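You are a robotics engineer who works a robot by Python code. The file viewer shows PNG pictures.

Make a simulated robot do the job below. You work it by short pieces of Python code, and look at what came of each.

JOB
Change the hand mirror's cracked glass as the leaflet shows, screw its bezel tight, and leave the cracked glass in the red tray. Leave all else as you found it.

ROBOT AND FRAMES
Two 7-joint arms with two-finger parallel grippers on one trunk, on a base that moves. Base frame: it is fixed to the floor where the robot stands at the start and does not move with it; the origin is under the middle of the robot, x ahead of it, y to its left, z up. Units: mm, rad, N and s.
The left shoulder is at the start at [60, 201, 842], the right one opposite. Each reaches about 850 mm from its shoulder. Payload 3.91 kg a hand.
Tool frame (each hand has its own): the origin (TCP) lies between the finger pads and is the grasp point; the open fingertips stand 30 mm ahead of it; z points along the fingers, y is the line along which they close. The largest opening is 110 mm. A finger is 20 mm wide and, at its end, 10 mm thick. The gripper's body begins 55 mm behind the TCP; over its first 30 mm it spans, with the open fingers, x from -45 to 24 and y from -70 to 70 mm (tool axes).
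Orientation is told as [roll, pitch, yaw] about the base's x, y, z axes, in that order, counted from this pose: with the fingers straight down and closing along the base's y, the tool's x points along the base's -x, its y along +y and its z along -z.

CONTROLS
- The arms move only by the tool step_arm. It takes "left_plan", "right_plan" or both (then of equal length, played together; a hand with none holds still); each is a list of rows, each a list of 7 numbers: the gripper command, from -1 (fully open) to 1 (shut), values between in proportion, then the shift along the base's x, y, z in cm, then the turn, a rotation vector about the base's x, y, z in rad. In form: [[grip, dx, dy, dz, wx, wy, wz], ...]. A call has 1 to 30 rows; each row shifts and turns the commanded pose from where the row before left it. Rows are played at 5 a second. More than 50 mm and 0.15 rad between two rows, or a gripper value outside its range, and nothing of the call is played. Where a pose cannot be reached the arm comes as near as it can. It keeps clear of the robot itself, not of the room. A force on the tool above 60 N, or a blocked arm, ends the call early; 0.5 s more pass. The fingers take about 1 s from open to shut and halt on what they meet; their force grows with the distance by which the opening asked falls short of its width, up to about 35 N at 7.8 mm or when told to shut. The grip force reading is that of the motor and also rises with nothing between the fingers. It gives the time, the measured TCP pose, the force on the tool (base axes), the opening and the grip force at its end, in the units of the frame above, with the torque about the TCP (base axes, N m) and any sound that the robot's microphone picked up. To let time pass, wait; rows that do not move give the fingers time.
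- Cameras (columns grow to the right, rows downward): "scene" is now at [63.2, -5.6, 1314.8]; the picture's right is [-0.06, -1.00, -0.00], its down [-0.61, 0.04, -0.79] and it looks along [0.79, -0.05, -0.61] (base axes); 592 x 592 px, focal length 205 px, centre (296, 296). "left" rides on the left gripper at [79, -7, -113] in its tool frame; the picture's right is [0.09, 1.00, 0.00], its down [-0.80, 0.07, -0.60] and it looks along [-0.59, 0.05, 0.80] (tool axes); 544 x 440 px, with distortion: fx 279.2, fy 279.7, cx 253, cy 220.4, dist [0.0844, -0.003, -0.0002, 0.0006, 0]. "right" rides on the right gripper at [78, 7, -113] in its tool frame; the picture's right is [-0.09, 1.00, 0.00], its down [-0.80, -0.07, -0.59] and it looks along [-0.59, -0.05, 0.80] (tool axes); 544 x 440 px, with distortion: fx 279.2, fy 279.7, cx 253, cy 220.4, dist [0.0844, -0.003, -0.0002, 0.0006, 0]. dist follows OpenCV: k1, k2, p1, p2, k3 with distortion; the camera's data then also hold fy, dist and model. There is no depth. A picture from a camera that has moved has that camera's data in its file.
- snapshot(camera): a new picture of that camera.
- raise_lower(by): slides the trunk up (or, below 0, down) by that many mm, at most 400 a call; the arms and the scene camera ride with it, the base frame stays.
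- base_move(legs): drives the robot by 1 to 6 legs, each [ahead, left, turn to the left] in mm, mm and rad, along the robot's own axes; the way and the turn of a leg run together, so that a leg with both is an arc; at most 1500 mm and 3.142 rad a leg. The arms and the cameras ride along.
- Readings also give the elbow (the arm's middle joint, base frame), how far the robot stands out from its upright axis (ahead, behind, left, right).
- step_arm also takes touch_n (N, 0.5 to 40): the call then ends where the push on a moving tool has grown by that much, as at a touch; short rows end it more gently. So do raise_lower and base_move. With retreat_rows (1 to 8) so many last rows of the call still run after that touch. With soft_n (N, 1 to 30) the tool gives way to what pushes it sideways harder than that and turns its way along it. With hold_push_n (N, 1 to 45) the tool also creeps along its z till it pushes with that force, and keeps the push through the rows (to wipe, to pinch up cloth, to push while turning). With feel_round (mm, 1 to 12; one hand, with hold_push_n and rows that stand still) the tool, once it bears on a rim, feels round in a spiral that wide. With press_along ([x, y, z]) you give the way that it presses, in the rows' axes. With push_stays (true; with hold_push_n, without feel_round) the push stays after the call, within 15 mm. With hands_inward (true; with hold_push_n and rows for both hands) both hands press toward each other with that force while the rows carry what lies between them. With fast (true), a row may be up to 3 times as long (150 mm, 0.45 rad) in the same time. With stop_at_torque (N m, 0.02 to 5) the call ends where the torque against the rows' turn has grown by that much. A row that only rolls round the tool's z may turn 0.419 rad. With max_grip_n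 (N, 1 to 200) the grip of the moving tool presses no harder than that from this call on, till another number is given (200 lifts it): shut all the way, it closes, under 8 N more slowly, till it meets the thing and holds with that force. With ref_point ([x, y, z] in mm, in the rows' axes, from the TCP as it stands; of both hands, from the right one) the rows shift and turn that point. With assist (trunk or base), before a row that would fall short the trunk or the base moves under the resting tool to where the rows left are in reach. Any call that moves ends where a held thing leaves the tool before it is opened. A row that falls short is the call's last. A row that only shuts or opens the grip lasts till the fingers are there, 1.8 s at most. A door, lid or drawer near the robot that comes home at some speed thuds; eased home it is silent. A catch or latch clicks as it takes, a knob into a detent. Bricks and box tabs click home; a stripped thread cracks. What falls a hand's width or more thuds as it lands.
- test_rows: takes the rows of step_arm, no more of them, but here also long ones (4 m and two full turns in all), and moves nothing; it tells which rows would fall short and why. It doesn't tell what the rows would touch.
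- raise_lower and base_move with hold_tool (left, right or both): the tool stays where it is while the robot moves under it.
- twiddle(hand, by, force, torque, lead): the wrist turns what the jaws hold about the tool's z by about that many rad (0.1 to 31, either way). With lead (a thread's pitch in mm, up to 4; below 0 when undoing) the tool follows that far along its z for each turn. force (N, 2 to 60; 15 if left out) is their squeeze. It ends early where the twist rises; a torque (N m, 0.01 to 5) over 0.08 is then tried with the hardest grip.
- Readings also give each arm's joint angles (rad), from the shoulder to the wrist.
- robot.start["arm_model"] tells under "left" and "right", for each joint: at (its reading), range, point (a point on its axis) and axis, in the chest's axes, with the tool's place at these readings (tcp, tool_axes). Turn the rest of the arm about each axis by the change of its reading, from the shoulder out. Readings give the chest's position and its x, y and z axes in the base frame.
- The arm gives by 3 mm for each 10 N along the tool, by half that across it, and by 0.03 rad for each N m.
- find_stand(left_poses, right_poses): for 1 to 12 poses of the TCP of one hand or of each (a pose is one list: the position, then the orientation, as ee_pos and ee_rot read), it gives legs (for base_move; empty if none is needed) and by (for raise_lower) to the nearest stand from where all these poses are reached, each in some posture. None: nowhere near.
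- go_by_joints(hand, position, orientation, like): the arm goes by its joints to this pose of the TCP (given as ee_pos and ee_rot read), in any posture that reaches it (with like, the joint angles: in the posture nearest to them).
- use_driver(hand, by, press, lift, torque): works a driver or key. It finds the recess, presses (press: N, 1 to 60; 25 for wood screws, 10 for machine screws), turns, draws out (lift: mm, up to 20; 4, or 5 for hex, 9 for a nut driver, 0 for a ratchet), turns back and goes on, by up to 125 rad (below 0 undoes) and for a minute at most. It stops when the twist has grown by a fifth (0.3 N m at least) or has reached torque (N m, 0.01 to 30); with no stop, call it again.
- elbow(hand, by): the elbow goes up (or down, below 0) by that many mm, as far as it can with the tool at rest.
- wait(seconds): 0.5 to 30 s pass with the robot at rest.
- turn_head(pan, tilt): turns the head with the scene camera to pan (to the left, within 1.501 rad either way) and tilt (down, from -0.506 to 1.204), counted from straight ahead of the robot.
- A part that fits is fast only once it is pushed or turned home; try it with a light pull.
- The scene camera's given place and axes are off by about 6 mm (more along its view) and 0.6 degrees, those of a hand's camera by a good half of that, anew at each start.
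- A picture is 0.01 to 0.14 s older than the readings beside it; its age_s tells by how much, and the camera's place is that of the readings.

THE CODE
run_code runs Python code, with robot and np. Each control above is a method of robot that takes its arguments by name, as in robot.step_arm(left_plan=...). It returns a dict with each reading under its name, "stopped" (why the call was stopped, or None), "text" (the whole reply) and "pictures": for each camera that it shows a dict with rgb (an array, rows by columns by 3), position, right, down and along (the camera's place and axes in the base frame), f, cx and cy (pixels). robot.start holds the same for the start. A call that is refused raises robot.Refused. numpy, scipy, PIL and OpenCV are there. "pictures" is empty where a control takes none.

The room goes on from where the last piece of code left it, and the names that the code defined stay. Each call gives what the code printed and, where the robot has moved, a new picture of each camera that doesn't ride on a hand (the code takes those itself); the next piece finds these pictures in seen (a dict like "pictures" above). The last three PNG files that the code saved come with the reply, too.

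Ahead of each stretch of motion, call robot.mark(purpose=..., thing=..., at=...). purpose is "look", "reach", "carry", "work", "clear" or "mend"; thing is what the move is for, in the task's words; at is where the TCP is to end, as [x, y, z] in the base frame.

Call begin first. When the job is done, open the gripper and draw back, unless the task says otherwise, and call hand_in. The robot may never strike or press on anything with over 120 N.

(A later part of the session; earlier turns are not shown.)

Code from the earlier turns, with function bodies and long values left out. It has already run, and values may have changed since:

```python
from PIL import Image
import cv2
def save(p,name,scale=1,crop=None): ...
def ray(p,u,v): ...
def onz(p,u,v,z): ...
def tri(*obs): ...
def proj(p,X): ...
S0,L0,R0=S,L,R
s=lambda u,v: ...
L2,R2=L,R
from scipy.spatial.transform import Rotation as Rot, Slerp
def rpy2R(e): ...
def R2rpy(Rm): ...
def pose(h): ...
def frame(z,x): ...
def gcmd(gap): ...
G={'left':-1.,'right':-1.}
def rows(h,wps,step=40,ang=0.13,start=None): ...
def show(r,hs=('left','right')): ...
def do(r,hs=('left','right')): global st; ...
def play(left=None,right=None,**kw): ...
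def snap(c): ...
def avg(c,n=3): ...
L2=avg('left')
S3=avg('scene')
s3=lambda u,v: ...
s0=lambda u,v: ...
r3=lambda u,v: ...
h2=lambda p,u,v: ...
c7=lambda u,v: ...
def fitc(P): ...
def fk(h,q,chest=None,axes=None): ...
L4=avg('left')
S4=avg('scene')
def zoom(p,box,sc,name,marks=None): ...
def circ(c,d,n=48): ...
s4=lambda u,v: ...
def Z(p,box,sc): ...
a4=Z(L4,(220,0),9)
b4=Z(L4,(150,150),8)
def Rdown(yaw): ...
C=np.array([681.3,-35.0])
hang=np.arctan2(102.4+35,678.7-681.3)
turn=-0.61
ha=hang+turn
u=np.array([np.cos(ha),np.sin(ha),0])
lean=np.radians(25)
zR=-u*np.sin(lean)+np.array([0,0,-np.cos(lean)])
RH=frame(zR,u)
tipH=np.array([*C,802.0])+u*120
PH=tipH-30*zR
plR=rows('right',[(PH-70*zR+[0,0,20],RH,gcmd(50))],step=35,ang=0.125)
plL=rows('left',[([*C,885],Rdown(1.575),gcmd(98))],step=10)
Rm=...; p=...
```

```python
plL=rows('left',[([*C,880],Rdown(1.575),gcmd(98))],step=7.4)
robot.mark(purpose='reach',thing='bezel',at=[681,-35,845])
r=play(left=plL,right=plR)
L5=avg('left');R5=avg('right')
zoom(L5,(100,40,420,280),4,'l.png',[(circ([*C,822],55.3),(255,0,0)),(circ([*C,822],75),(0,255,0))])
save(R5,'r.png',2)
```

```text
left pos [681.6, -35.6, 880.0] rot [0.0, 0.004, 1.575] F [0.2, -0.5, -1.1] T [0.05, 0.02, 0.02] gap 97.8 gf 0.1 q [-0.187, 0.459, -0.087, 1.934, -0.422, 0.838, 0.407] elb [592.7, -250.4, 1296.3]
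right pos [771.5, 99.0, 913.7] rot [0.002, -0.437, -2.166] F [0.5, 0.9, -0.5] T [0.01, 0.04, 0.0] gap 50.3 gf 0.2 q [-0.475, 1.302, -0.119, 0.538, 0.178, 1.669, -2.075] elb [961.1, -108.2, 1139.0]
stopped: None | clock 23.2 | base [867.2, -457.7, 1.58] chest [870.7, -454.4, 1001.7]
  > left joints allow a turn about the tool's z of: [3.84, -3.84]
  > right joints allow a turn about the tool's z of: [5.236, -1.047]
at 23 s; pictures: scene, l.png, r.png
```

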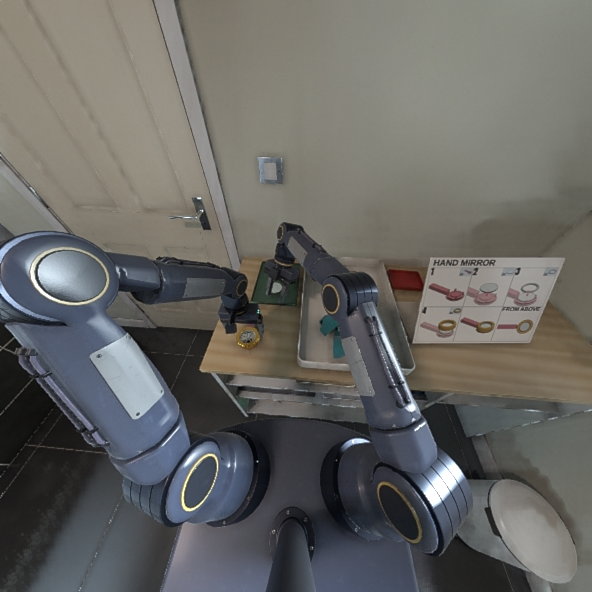

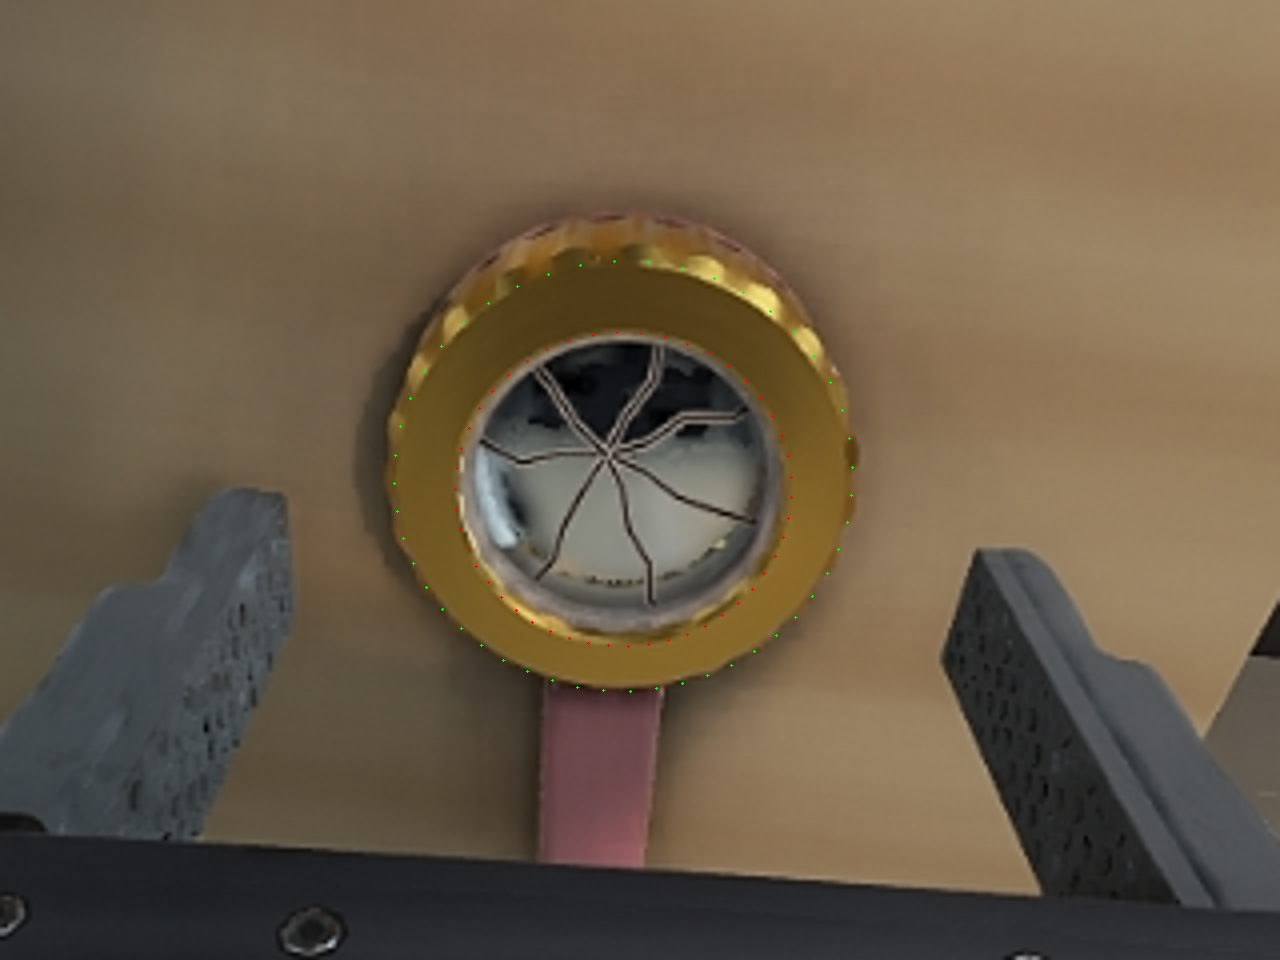

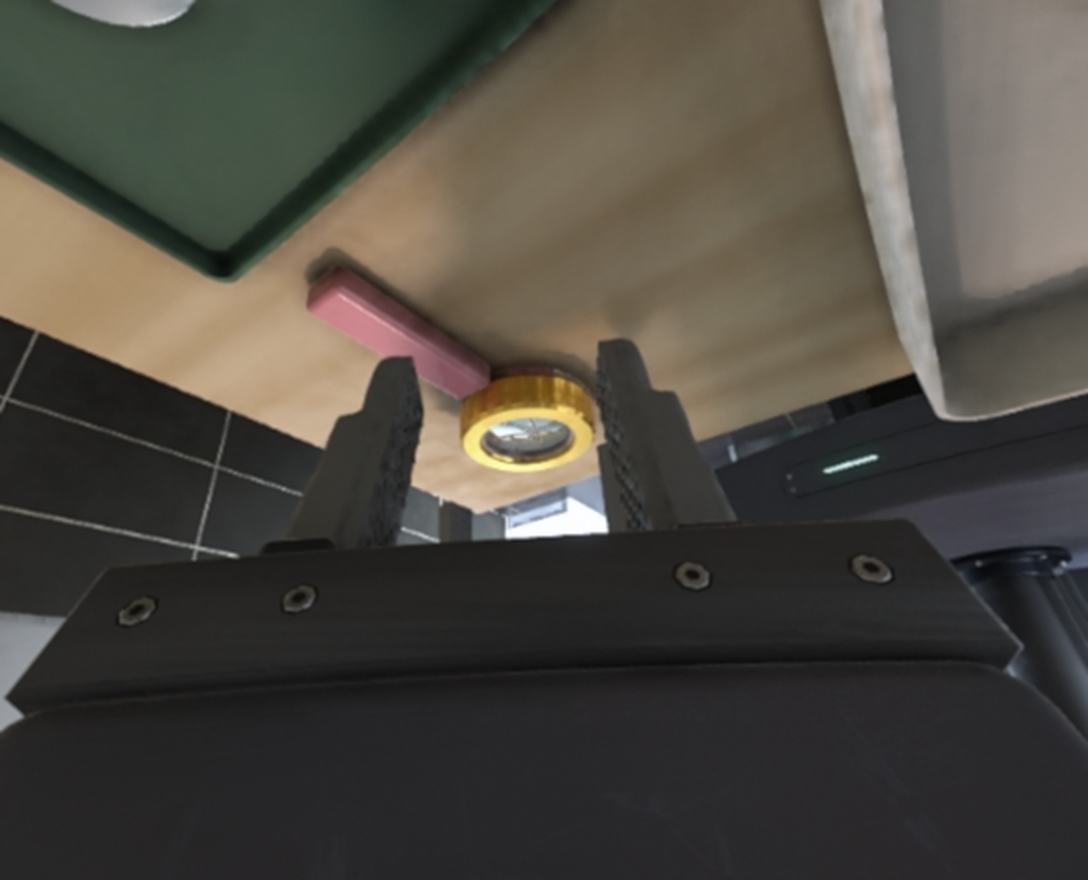

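```python
a5=Z(L5,(100,40),4)
P5=pose('left');PR5=pose('right')
print('crack',tri(a4(494,426),c7(489,328),a5(608,453)))
for z in (818,820,822,824):
    print(z,fitc([onz(*a5(u,v),z) for u,v in [(620,331),(458,490),(787,490),(620,645),(505,378),(740,380),(735,600),(505,600)]]),
      fitc([onz(*h2(R5,u,v),z) for u,v in [(479,442),(573,432),(524,410),(526,463),(492,420),(560,455)]]))
def tool2w(P,X): return np.atleast_2d(X)@P[1].T+P[0]
def w2tool(P,X): return (np.atleast_2d(X)-P[0])@P[1]
for uv in [(286,492),(292,622),(977,549),(940,655)]:
    print(w2tool(P5,onz(*a5(*uv),850)).round(1))
g=97.8/2
im1=zoom(L5,(120,140,200,220),8,None,[(tool2w(P5,[[x,y,z] for x in np.arange(-10,11,2) for y in(-g,g) for z in (30,20)]),(255,0,0))])
im2=zoom(L5,(310,155,390,235),8,None,[(tool2w(P5,[[x,y,z] for x in np.arange(-10,11,2) for y in(-g,g) for z in (30,20)]),(255,0,0))])
Image.fromarray(np.hstack([im1,im2])).save('a.png')
g=50.3/2
zoom(R5,(140,120,350,260),6,'b.png',[(circ([*C,822],55.3),(255,0,0)),(circ([*C,822],75),(0,255,0)),(circ([*C,795.5],76),(0,0,255)),(tool2w(PR5,[[x,y,30] for x in np.arange(-10,11,2) for y in(-g,g)]),(255,0,0))])
```

```text
crack (array([684.3, -39.3, 814.3]), [0.6, 1.5, 0.9])
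818 (array([681.37, -33.28]), np.float64(55.89), 0.24) (array([669.66, -52.35]), np.float64(63.23), 1.93)
820 (array([681.47, -34.21]), np.float64(55.25), 0.23) (array([671.76, -49.35]), np.float64(62.46), 1.91)
822 (array([681.57, -35.15]), np.float64(54.61), 0.23) (array([673.87, -46.36]), np.float64(61.7), 1.89)
824 (array([681.67, -36.08]), np.float64(53.97), 0.23) (array([675.97, -43.37]), np.float64(60.93), 1.86)
[[  9.9 -47.1  30. ]]
[[-10.9 -48.1  30. ]]
[[ 9.7 49.3 30. ]]
[[-8.1 48.8 30. ]]
at 23 s; pictures: a.png, b.png
```

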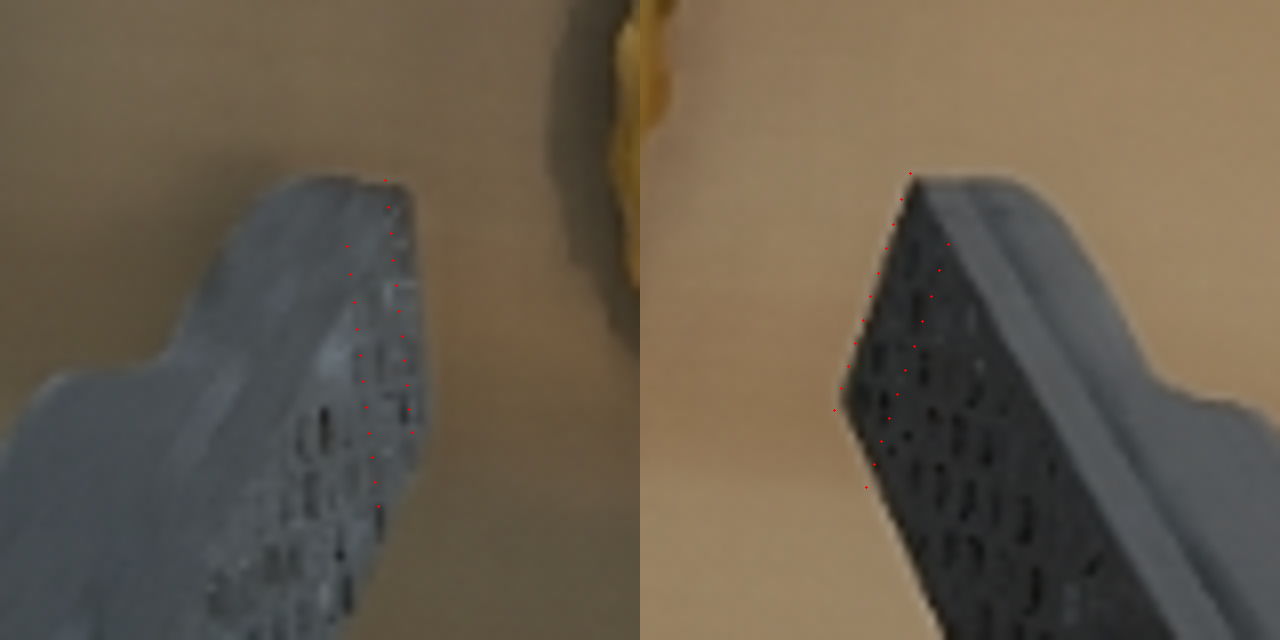

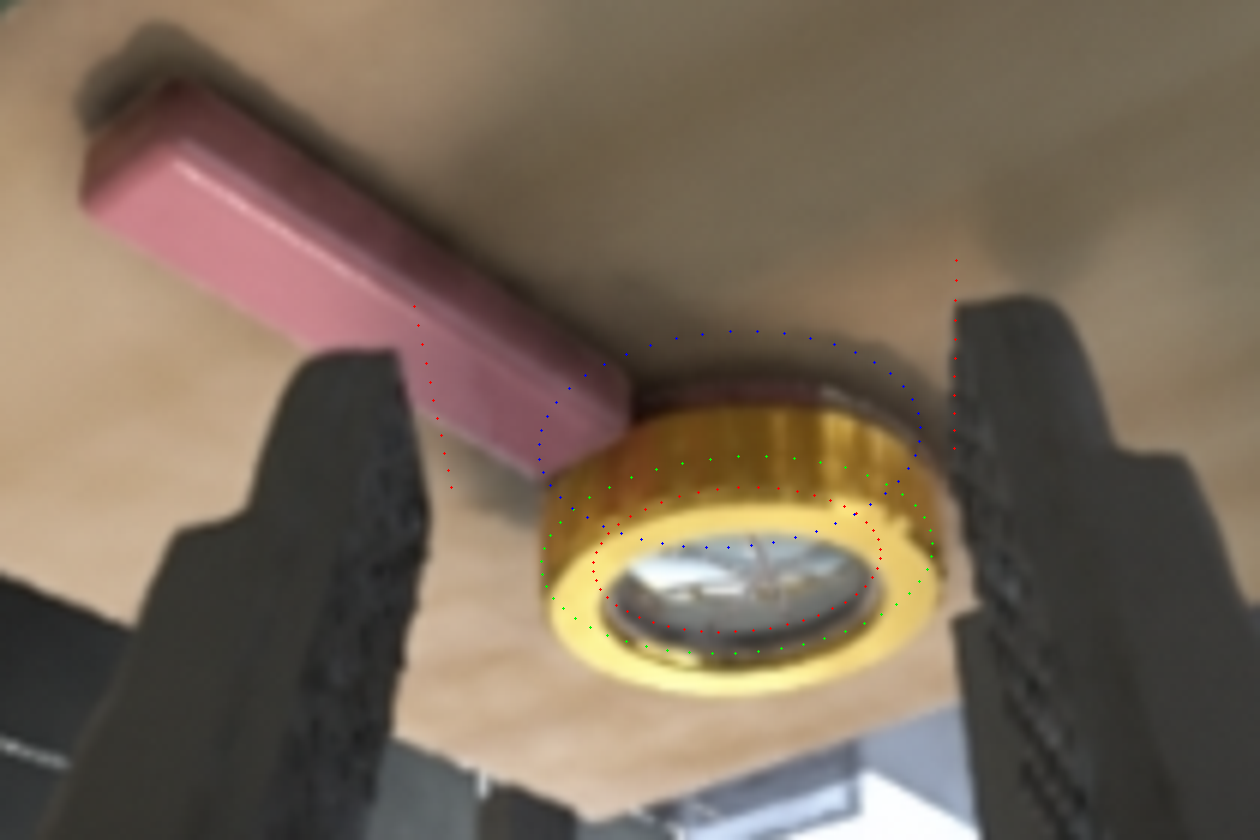

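```python
C=np.array([681.8,-34.8])
def still(g,n=1): return [[float(g),0,0,0,0,0,0]]*n
robot.mark(purpose='reach',thing='bezel',at=[*C,843])
r=play(left=rows('left',[([*C,843],Rdown(1.575))],step=12)+still(G['left'])+still(1))
L6=avg('left');P6=pose('left')
robot.mark(purpose='work',thing='hand mirror',at=[*C,843])
r=play(left=rows('left',[([*C,843],Rdown(1.575+turn))],ang=0.11)+still(1,2))
L7=avg('left');P7=pose('left');R7=avg('right');PR7=pose('right')
zoom(L7,(100,40,420,280),4,'l.png',[(circ([*C,821],55),(255,0,0)),(circ([*C,821],75),(0,255,0))])
zoom(R7,(140,80,380,280),5,'r.png',[(np.array([[*C,811]])+np.outer(np.arange(46,138,4),u),(0,255,0))])
```

```text
left pos [681.6, -36.7, 843.1] rot [0.0, -0.003, 1.574] F [0.1, -0.5, -0.8] T [0.03, 0.03, 0.03] gap 77.0 gf 35.3 q [-0.169, 0.539, -0.11, 1.962, -0.452, 0.717, 0.428] elb [597.1, -227.9, 1284.8]
stopped: None | clock 25.7 | base [867.2, -457.7, 1.58] chest [870.6, -454.3, 1001.7]
  > left joints allow a turn about the tool's z of: [3.84, -3.84]
left pos [681.7, -33.1, 843.3] rot [-0.005, -0.005, 0.962] F [0.3, 0.7, 0.4] T [0.0, -0.01, 0.0] gap 77.0 gf 34.9 q [-0.054, 0.539, 0.033, 1.955, -0.546, 0.749, -0.108] elb [581.9, -224.4, 1279.1]
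stopped: None | clock 27.4 | base [867.2, -457.7, 1.58] chest [870.6, -454.3, 1001.7]
  > left joints allow a turn about the tool's z of: [3.316, -4.363]
at 27 s; pictures: scene, l.png, r.png
```

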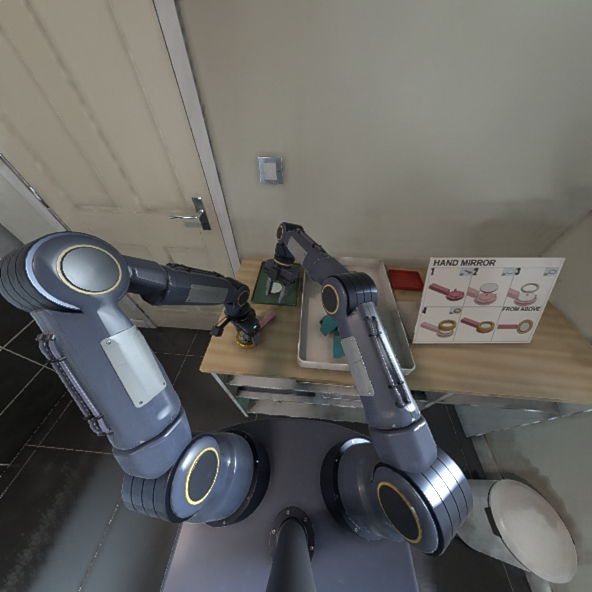

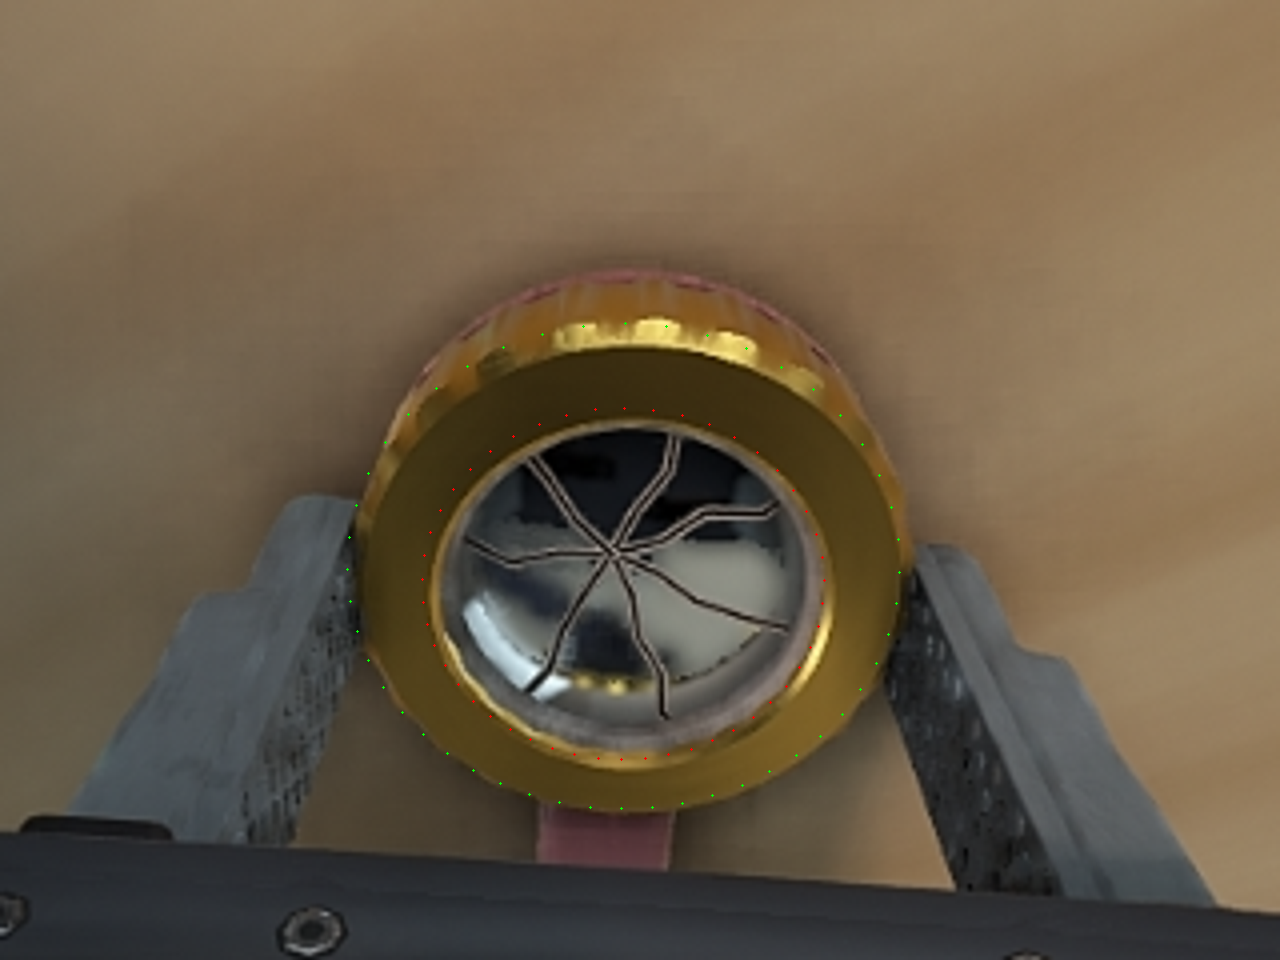

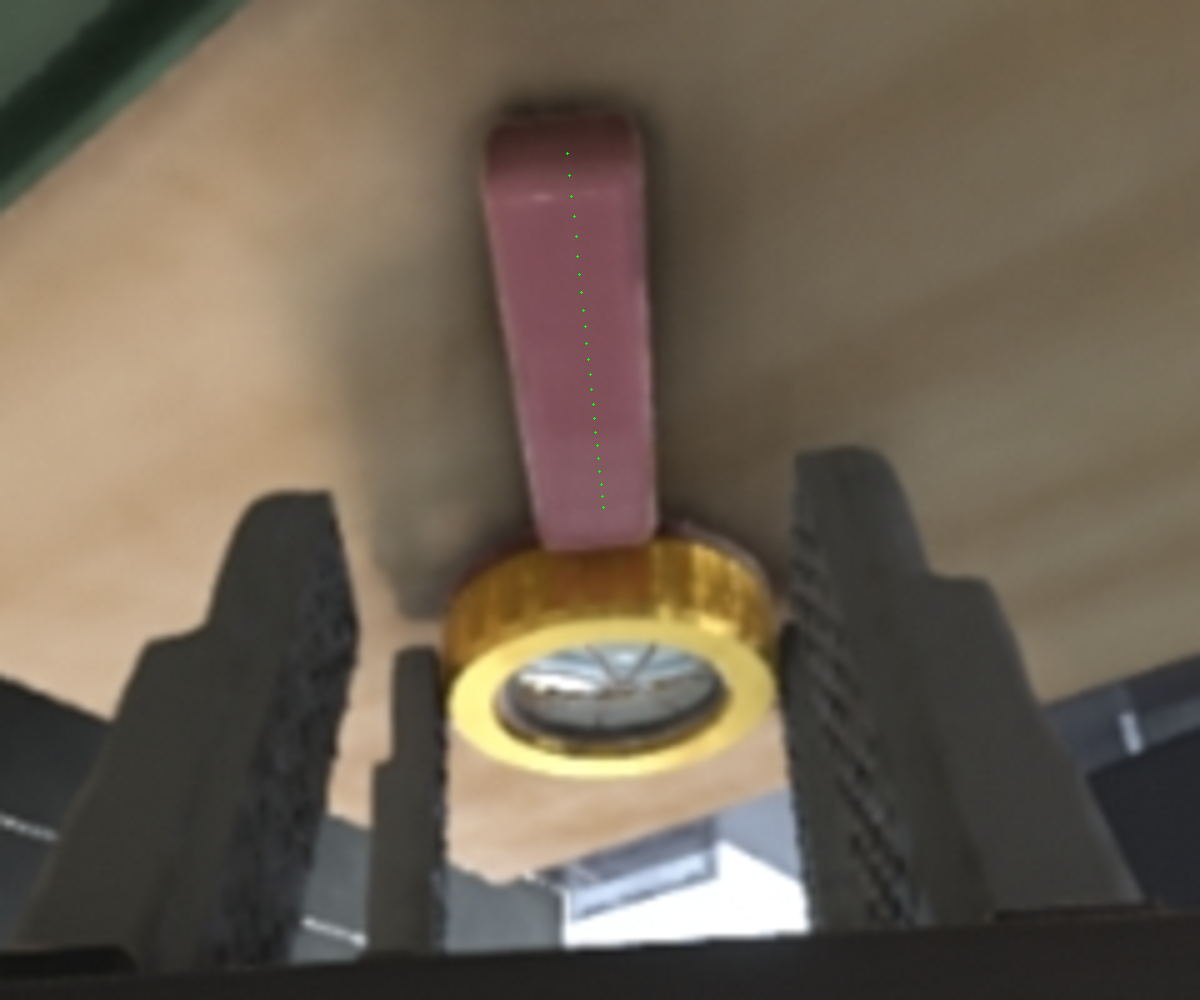

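```python
a7=Z(L7,(100,40),4)
c,d,e=fitc([onz(*a7(u_,v_),821) for u_,v_ in [(635,418),(430,600),(835,600),(632,768),(490,475),(780,480),(775,718),(490,718)]])
print(c,d,e,w2tool(P7,[*c,821]))
C=np.array(c)
ha=hang+(0.962-1.574); u=np.array([np.cos(ha),np.sin(ha),0])
zR=-u*np.sin(lean)+np.array([0,0,-np.cos(lean)]);RH=frame(zR,u)
tipH=np.array([*C,801.5])+u*120; PH=tipH-30*zR
robot.mark(purpose='reach',thing="hand mirror's handle",at=PH.round().tolist())
pl=rows('right',[(PH+[0,0,22],RH,None,22),(PH+[0,0,4],RH,None,9)])
print(robot.test_rows(right_plan=pl)['text'])
r=play(right=pl+still(G['right'],2))
R8=avg('right');PR8=pose('right')
zoom(R8,(130,60,390,290),5,'r.png',[(np.array([[*C,811]])+np.outer(np.arange(46,138,4),u),(0,255,0))])
print(PH)
```

```text
[681.51 -32.57] 55.38 0.25 [[-0.21461769  0.57046122 22.29877829]]
every row is in reach
right pos [756.0, 77.8, 832.1] rot [0.002, -0.437, -2.164] F [-0.1, 0.1, -0.4] T [0.0, 0.0, 0.0] gap 50.3 gf 0.0 q [-0.483, 1.344, -0.129, 0.738, 0.194, 1.431, -2.114] elb [953.9, -105.6, 1124.7]
stopped: None | clock 29.2 | base [867.2, -457.7, 1.58] chest [870.5, -454.8, 1003.6]
  > right joints allow a turn about the tool's z of: [5.411, -1.047]
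[755.66632034  77.45016731 828.68923361]
at 29 s; pictures: scene, r.png
```

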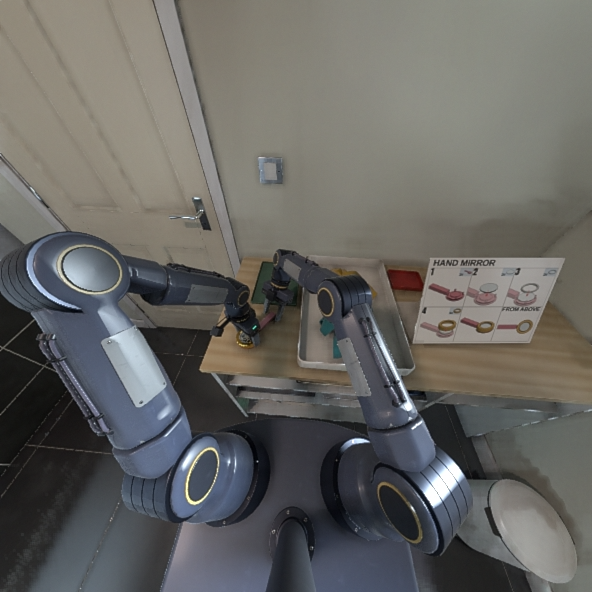

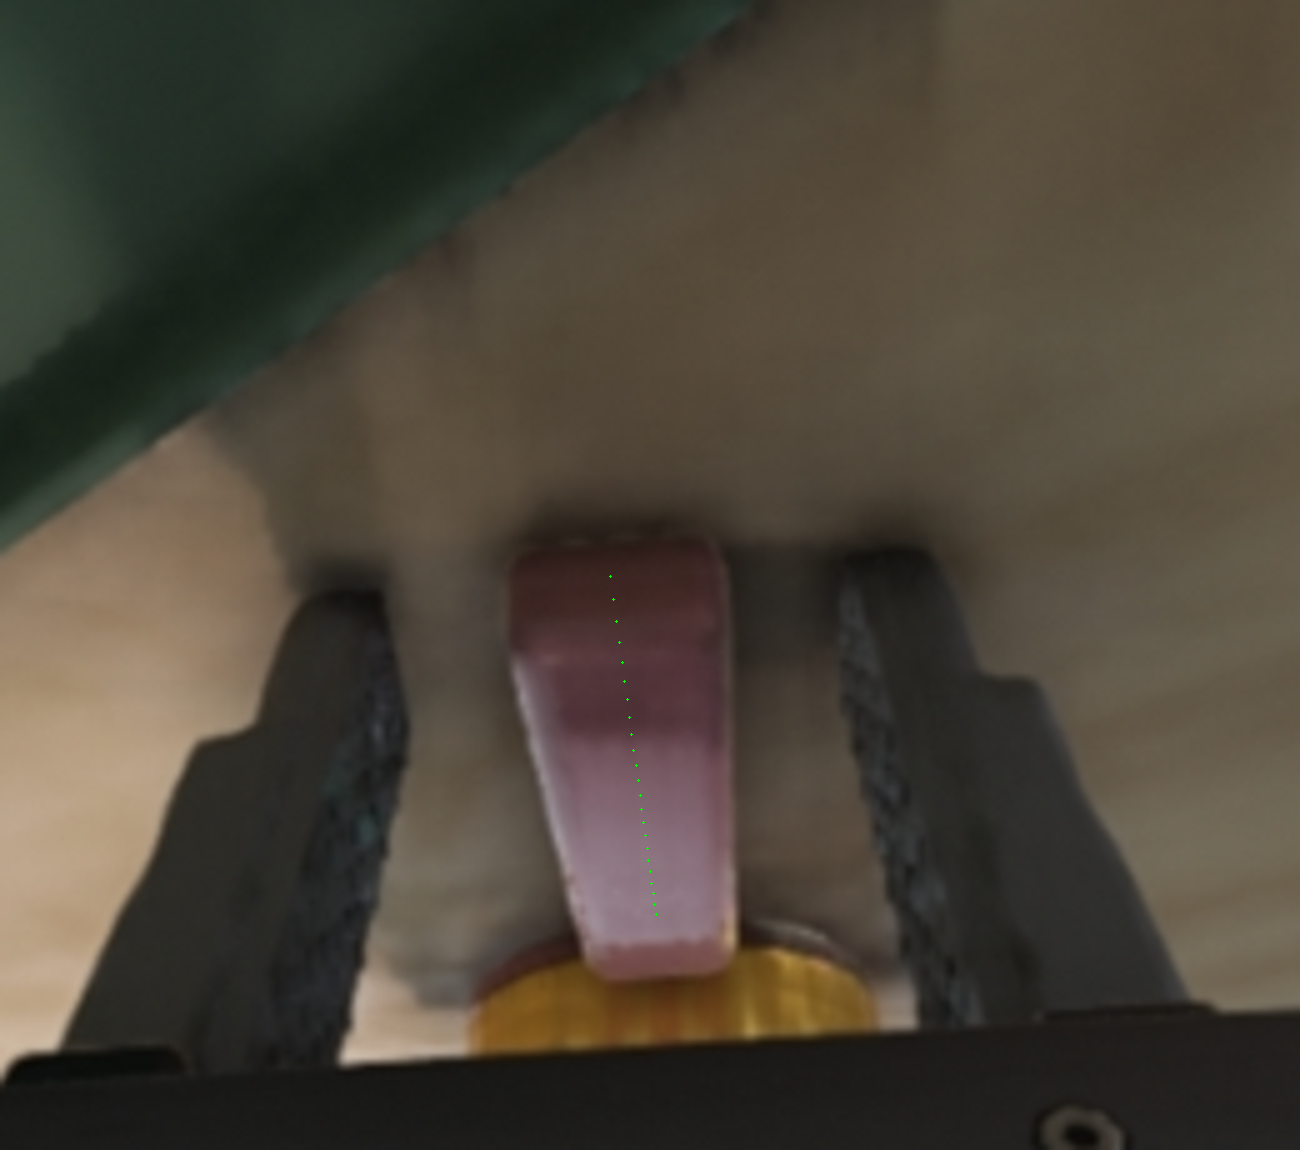

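```python
r=play(right=[[G['right'],0,0,-0.25,0,0,0]]+still(1),touch_n=4)
r=do(robot.wait(seconds=0.5))
L8=avg('left');P8=pose('left');R9=avg('right');PR9=pose('right')
zoom(L8,(100,40,420,280),3,'l.png',[(circ([*C,821],55),(255,0,0))])
zoom(R9,(170,140,350,290),5,'r.png')
```

```text
right pos [757.7, 77.1, 832.2] rot [0.001, -0.439, -2.166] F [-1.6, -0.2, -0.5] T [0.02, 0.06, 0.02] gap 23.3 gf 34.9 q [-0.482, 1.339, -0.127, 0.749, 0.194, 1.424, -2.117] elb [956.0, -105.2, 1128.7]
stopped: stopped in row 2 (right hand): the force on the tool changed by as much as was asked; the commanded pose now lies on the row's line, as far along as the tool got | clock 30.5 | base [867.2, -457.7, 1.58] chest [870.6, -454.7, 1003.5]
  > right joints allow a turn about the tool's z of: [5.411, -1.047]
  > stopped in row 2 (right hand): the force on the tool changed by as much as was asked; the commanded pose now lies on the row's line, as far along as the tool got
left pos [681.8, -33.2, 843.4] rot [-0.003, -0.005, 0.964] F [0.4, 0.1, -0.9] T [0.03, -0.02, -0.03] gap 77.0 gf 34.9 q [-0.052, 0.541, 0.031, 1.957, -0.545, 0.745, -0.108] elb [578.8, -222.8, 1279.4]
right pos [757.7, 77.1, 832.3] rot [0.003, -0.439, -2.166] F [0.2, -0.3, -0.1] T [-0.02, 0.03, -0.02] gap 23.3 gf 35.1 q [-0.482, 1.339, -0.127, 0.749, 0.194, 1.424, -2.115] elb [955.8, -105.8, 1128.2]
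stopped: None | clock 31.0 | base [867.2, -457.7, 1.58] chest [870.6, -454.7, 1003.5]
at 31 s; pictures: scene, l.png, r.png
```

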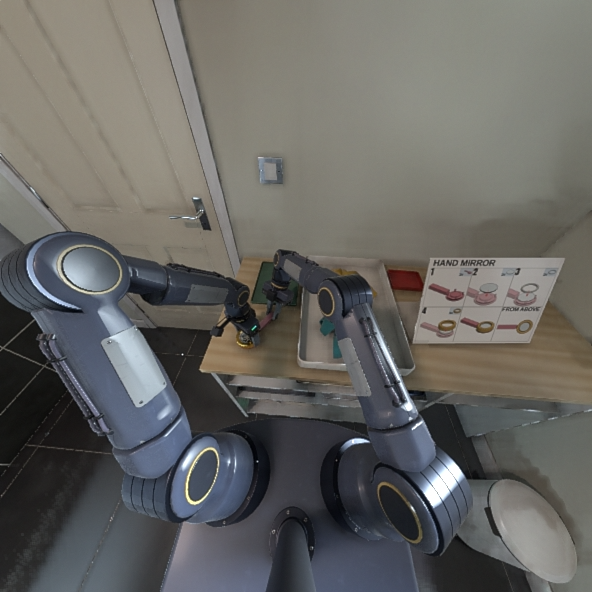

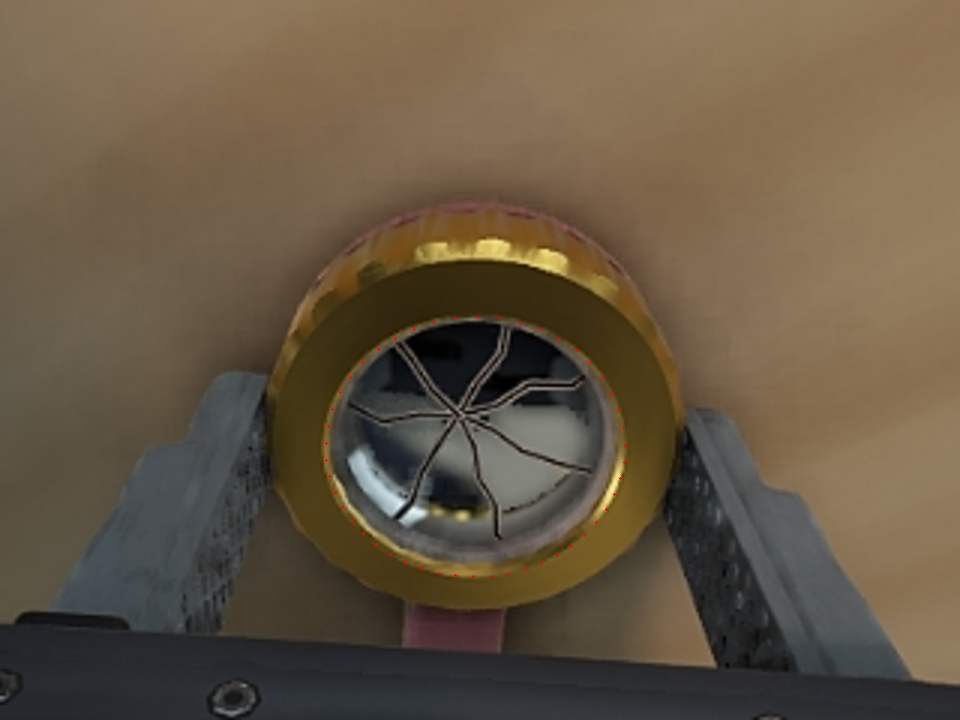

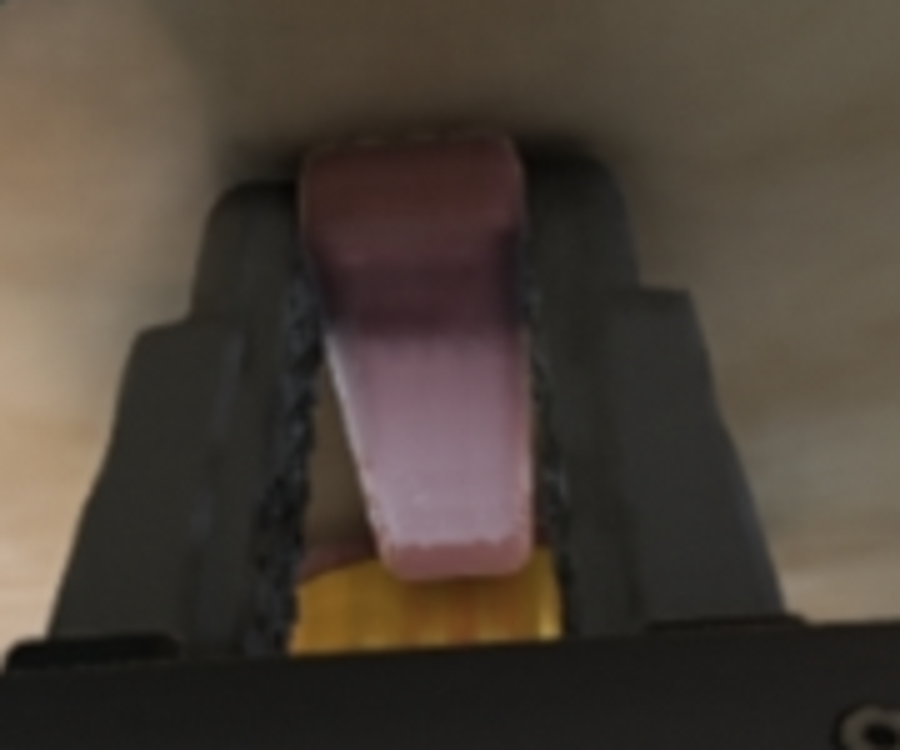

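```python
zoom(R7,(205,175,305,245),12,'a.png')
zoom(R5,(145,120,255,210),11,'b.png')
zoom(R8,(180,160,320,265),9,'c.png')
```

```text
at 31 s; pictures: a.png, b.png, c.png
```

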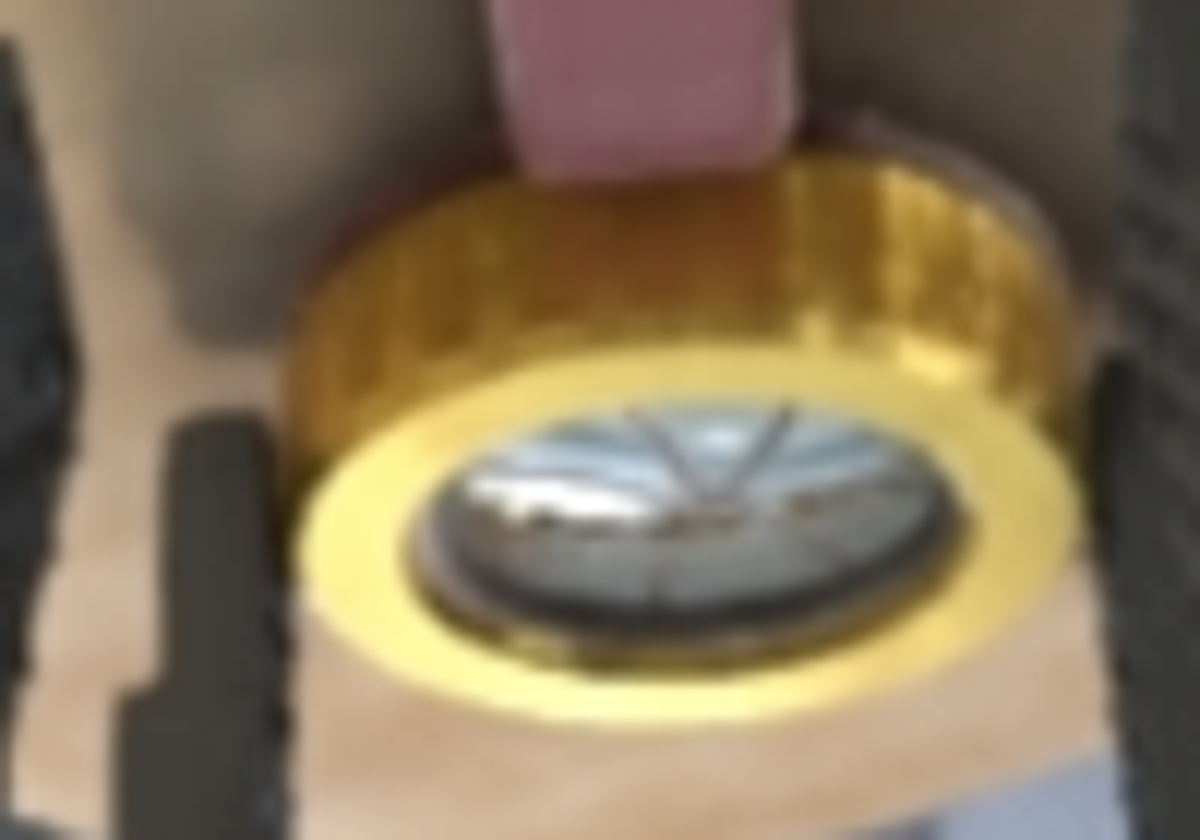

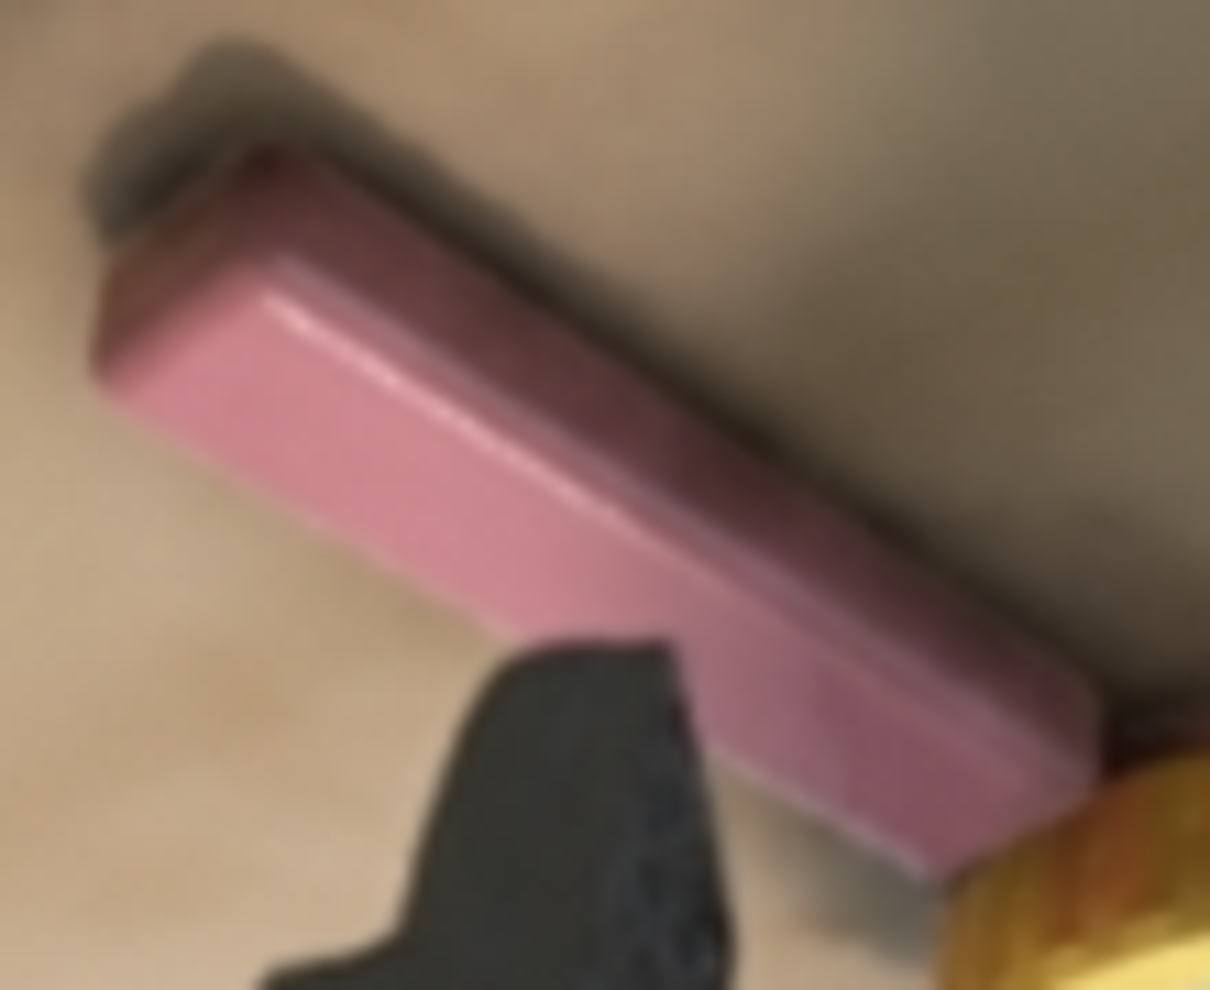

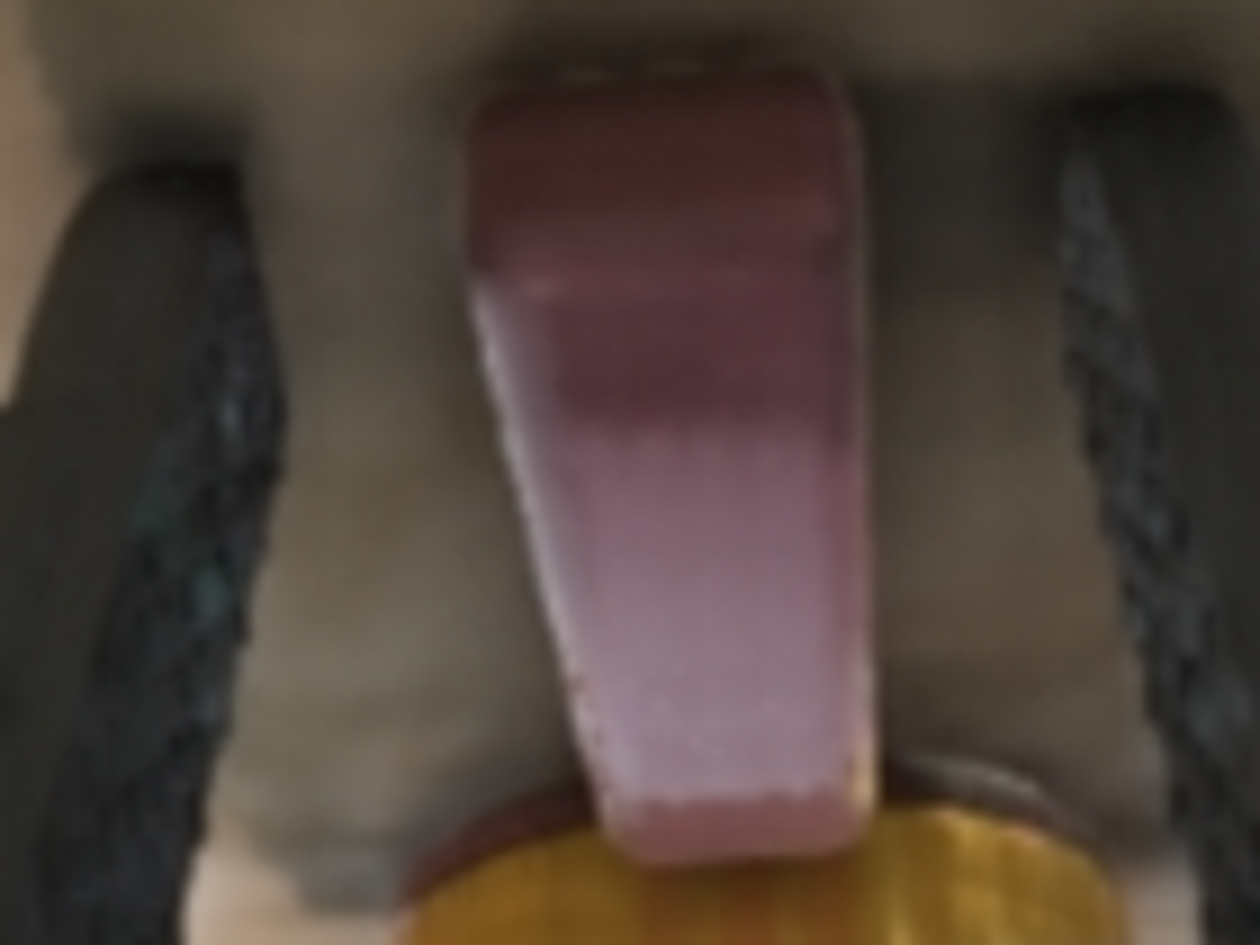

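```python
from scipy.optimize import least_squares
def corr(p,x):
    A=np.stack([p['right'],p['down'],p['along']],1);A2=A@Rot.from_rotvec(x[3:6]).as_matrix()
    q=dict(p);q['position']=np.array(p['position'])+A@x[:3];q['right'],q['down'],q['along']=A2.T;return q
r7=Z(R7,(205,175),12);r7b=Z(R7,(140,80),5);r5=Z(R5,(140,120),6);r8=Z(R8,(180,160),9)
names=['zb','din','c0x','c0y','c1x','c1y','w','zh','r0','r1','zt','kx','ky','kz','cx','cy','ang','gx','gy','gz']
x0=np.r_[np.zeros(12),[821,55,681.5,-35,681.5,-32.6,9,811,46,138,796,684,-39,815,549,-150,ha,657,130,805]]
def res(x,verbose=False):
    v=dict(zip(names,x[12:]));o=[]
    cl=lambda p:corr(p,x[:6]);cr=lambda p:corr(p,x[6:12])
    def pt(cf,ob,X,sg=0.5): o.extend((proj(cf(ob[0]),X)[0]-ob[1:])/sg)
    def curve(cf,obs,P,sg=0.5):
        q=proj(cf(obs[0][0]),P)
        for ob in obs:
            y=np.array(ob[1:]);m=(q[1:]+q[:-1])/2;i=np.argmin(((m-y)**2).sum(1));t=q[i+1]-q[i];t/=np.linalg.norm(t);dd=y-q[i];o.append((t[0]*dd[1]-t[1]*dd[0])/sg)
    K0=circ([v['c0x'],v['c0y'],v['zb']],v['din'],360);K1=circ([v['c1x'],v['c1y'],v['zb']],v['din'],360)
    curve(cl,[c7(*a) for a in [(550,203),(345,400),(470,513),(678,330),(620,460),(420,255)]],K0,.7)
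    curve(cl,[a4(*a) for a in [(535,162),(268,510),(490,775),(775,440),(370,232),(700,685),(330,690),(710,250)]],K0)
    curve(cl,[a5(*a) for a in [(620,331),(458,490),(787,490),(620,645),(505,378),(740,380),(735,600),(505,600)]],K0)
    curve(cl,[a7(*a) for a in [(635,418),(430,600),(835,600),(632,768),(490,475),(780,480),(775,718),(490,718)]],K1)
    curve(cr,[r7(*a) for a in [(405,555),(975,520),(700,397),(670,682),(500,648),(880,628),(500,440),(890,432)]],K1)
    curve(cr,[r5(*a) for a in [(602,610),(886,590),(750,532),(730,672)]],K0)
    for ob in (a4(494,426),c7(489,328),a5(608,453)): pt(cl,ob,[v['kx'],v['ky'],v['kz']])
    pt(cr,r5(768,590),[v['kx'],v['ky'],v['kz']],1)
    w=v['w'];g=97.8/2
    pt(cl,a5(977,549),tool2w(P5,[w,g,30]));pt(cl,a5(941,658),tool2w(P5,[-w,g,30]));pt(cl,a5(283,492),tool2w(P5,[w,-g,30]),1);pt(cl,a5(293,610),tool2w(P5,[-w,-g,30]),2)
    g=50.3/2
    pt(cr,r5(396,350),tool2w(PR5,[w,-g,30]));pt(cr,r5(430,515),tool2w(PR5,[-w,-g,30]),1.5);pt(cr,r5(957,305),tool2w(PR5,[w,g,30]));pt(cr,r5(952,465),tool2w(PR5,[-w,g,30]),1.5)
    curve(cr,[r7(240,412),r7(1110,353)],tool2w(P7,[[-w,y,30] for y in np.linspace(-60,60,30)]))
    uu=np.array([np.cos(v['ang']),np.sin(v['ang']),0]);nn=np.array([-uu[1],uu[0],0]);c1=np.array([v['c1x'],v['c1y'],0])
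    ln=lambda r_,z:c1+uu*r_+[0,0,z]+np.outer(np.linspace(-20,20,9),nn)
    curve(cr,[r7(650,178)],ln(v['r0'],v['zh']));curve(cr,[r8(735,860)],ln(v['r0'],v['zh']))
    pt(cr,r7b(563,187),c1+uu*v['r1']+[0,0,v['zh']],1);pt(cr,r8(668,255),c1+uu*v['r1']+[0,0,v['zh']],1.5)
    pt(cr,r7b(562,112),c1+uu*v['r1']+[0,0,v['zt']+.6],1);pt(cr,r8(655,68),c1+uu*v['r1']+[0,0,v['zt']+.6],1)
    u0=np.array([np.cos(hang),np.sin(hang),0]);c0=np.array([v['c0x'],v['c0y'],0])
    pt(cl,b4(912,212),c0+u0*v['r1']+[0,0,v['zh']]);pt(cl,c7(293,957),c0+u0*v['r1']+[0,0,v['zh']],.7)
    X=[v['cx'],v['cy'],v['zt']]
    pt(cl,h2(L2,1040,77),X,1);pt(cr,h2(R0,617,474),X,1.5);pt(cr,r5(585,812),X,1)
    o.extend(x[:12]/np.array([2,2,2,.007,.007,.007]*2))
    return np.array(o)
sol=least_squares(res,x0,loss='soft_l1',x_scale=np.r_[[2,2,2,.007,.007,.007]*2,np.ones(16),.01,1,1,1])
cov=np.linalg.pinv(sol.jac.T@sol.jac)
print(sol.x[:12].round(4))
for n,a,b in zip(names,sol.x[12:],np.sqrt(np.diag(cov))[12:]): print(n,round(a,2),'+-',round(b,2),end='; ')
print('\n',res(sol.x).round(1))
XL,XR=sol.x[:6],sol.x[6:12]
```

```text
[-1.5719e+00  1.4601e+00 -1.6455e+00  4.8000e-03  3.7000e-03 -3.5000e-03
  3.9020e-01 -2.8985e+00  4.5227e+00  8.0000e-03  3.0000e-03 -1.5000e-03]
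zb 825.49 +- 0.51; din 54.25 +- 0.27; c0x 682.71 +- 0.33; c0y -36.49 +- 0.38; c1x 681.33 +- 0.3; c1y -34.93 +- 0.38; w 9.2 +- 0.22; zh 815.46 +- 0.67; r0 45.99 +- 1.4; r1 135.72 +- 0.66; zt 799.04 +- 1.31; kx 685.55 +- 0.43; ky -41.47 +- 0.6; kz 818.4 +- 1.59; cx 549.53 +- 1.85; cy -150.06 +- 1.09; ang 0.97 +- 0.0; gx 674.52 +- 0.0; gy 137.74 +- 0.0; gz 830.42 +- 0.0; 
 [ 0.2  0.6 -0.7 -1.   0.6  0.2  0.6 -0.1  0.3  1.2  0.6  2.7  0.6  1.
  0.4 -1.6 -0.6  0.5 -0.4 -0.9 -0.6  0.   0.7  1.1  0.5 -0.6 -0.9 -2.2
  0.4 -0.  -0.3 -0.3 -0.2  0.9 -0.4 -0.5  0.1 -0.9 -1.2  0.3  0.8 -0.7
 -0.1 -0.2  1.6 -1.5 -0.4  0.9 -0.2 -1.4 -0.4  0.6  0.1  0.2  0.4 -0.2
  0.3 -0.4  1.   0.   0.5  0.5 -0.9  0.1  0.   1.7 -1.3 -0.8  0.1 -0.1
  0.3  0.1 -0.1  0.4 -0.3  0.   0.  -3.1 -1.4 -0.6  0.1 -0.1  0.7  0.5
  1.5  3.   2.6  1.9 -0.8  0.7 -0.8  0.7  0.5 -0.5  0.2 -1.4  2.3  1.1
  0.4 -0.2]
at 31 s; pictures: none, as the robot has not moved
```

```python
def cam(c,n=3):
    p=avg(c,n); return corr(p,XL) if c=='left' else corr(p,XR) if c=='right' else p
C=np.array([681.4,-34.8])
robot.mark(purpose='work',thing='bezel',at=[*C,843.5])
for d in (0.05,0.05,0.1):
    r=robot.step_arm(left_plan=[[1,0,0,0,0,0,d]]);st=dict(r)
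    print(r['left_ee_pos'],r['left_ee_rot'],r['left_force'],r['left_torque'],'R',r['right_ee_pos'],r['right_force'],r['stopped'])
show(r)
```

```text
[683.4, -34.1, 843.6] [-0.007, -0.005, 0.994] [3.3, -1.4, 0.2] [-0.02, 0.02, -0.44] R [757.5, 77.2, 832.3] [-1.9, 1.7, 1.1] None
[681.0, -35.0, 844.6] [-0.005, -0.005, 1.04] [1.5, -1.0, 0.3] [0.03, 0.01, -0.49] R [757.3, 77.2, 832.3] [-2.1, 1.4, -0.1] None
[681.1, -34.8, 844.7] [-0.005, -0.005, 1.152] [1.0, -2.6, 0.2] [0.04, 0.05, -0.37] R [757.6, 77.3, 832.4] [-0.8, 2.0, 0.1] None
left pos [681.1, -34.8, 844.7] rot [-0.005, -0.005, 1.152] F [1.0, -2.6, 0.2] T [0.04, 0.05, -0.37] gap 77.0 gf 35.0 q [-0.089, 0.541, -0.012, 1.955, -0.513, 0.737, 0.054] elb [582.6, -227.6, 1280.9]
right pos [757.6, 77.3, 832.4] rot [0.002, -0.438, -2.162] F [-0.8, 2.0, 0.1] T [-0.07, 0.0, 0.11] gap 23.3 gf 34.9 q [-0.482, 1.342, -0.127, 0.744, 0.192, 1.429, -2.117] elb [956.5, -105.8, 1125.8]
stopped: None | clock 32.5 | base [867.2, -457.7, 1.58] chest [870.5, -454.8, 1003.5]
  > left joints allow a turn about the tool's z of: [3.491, -4.189]
at 32 s; pictures: scene
```

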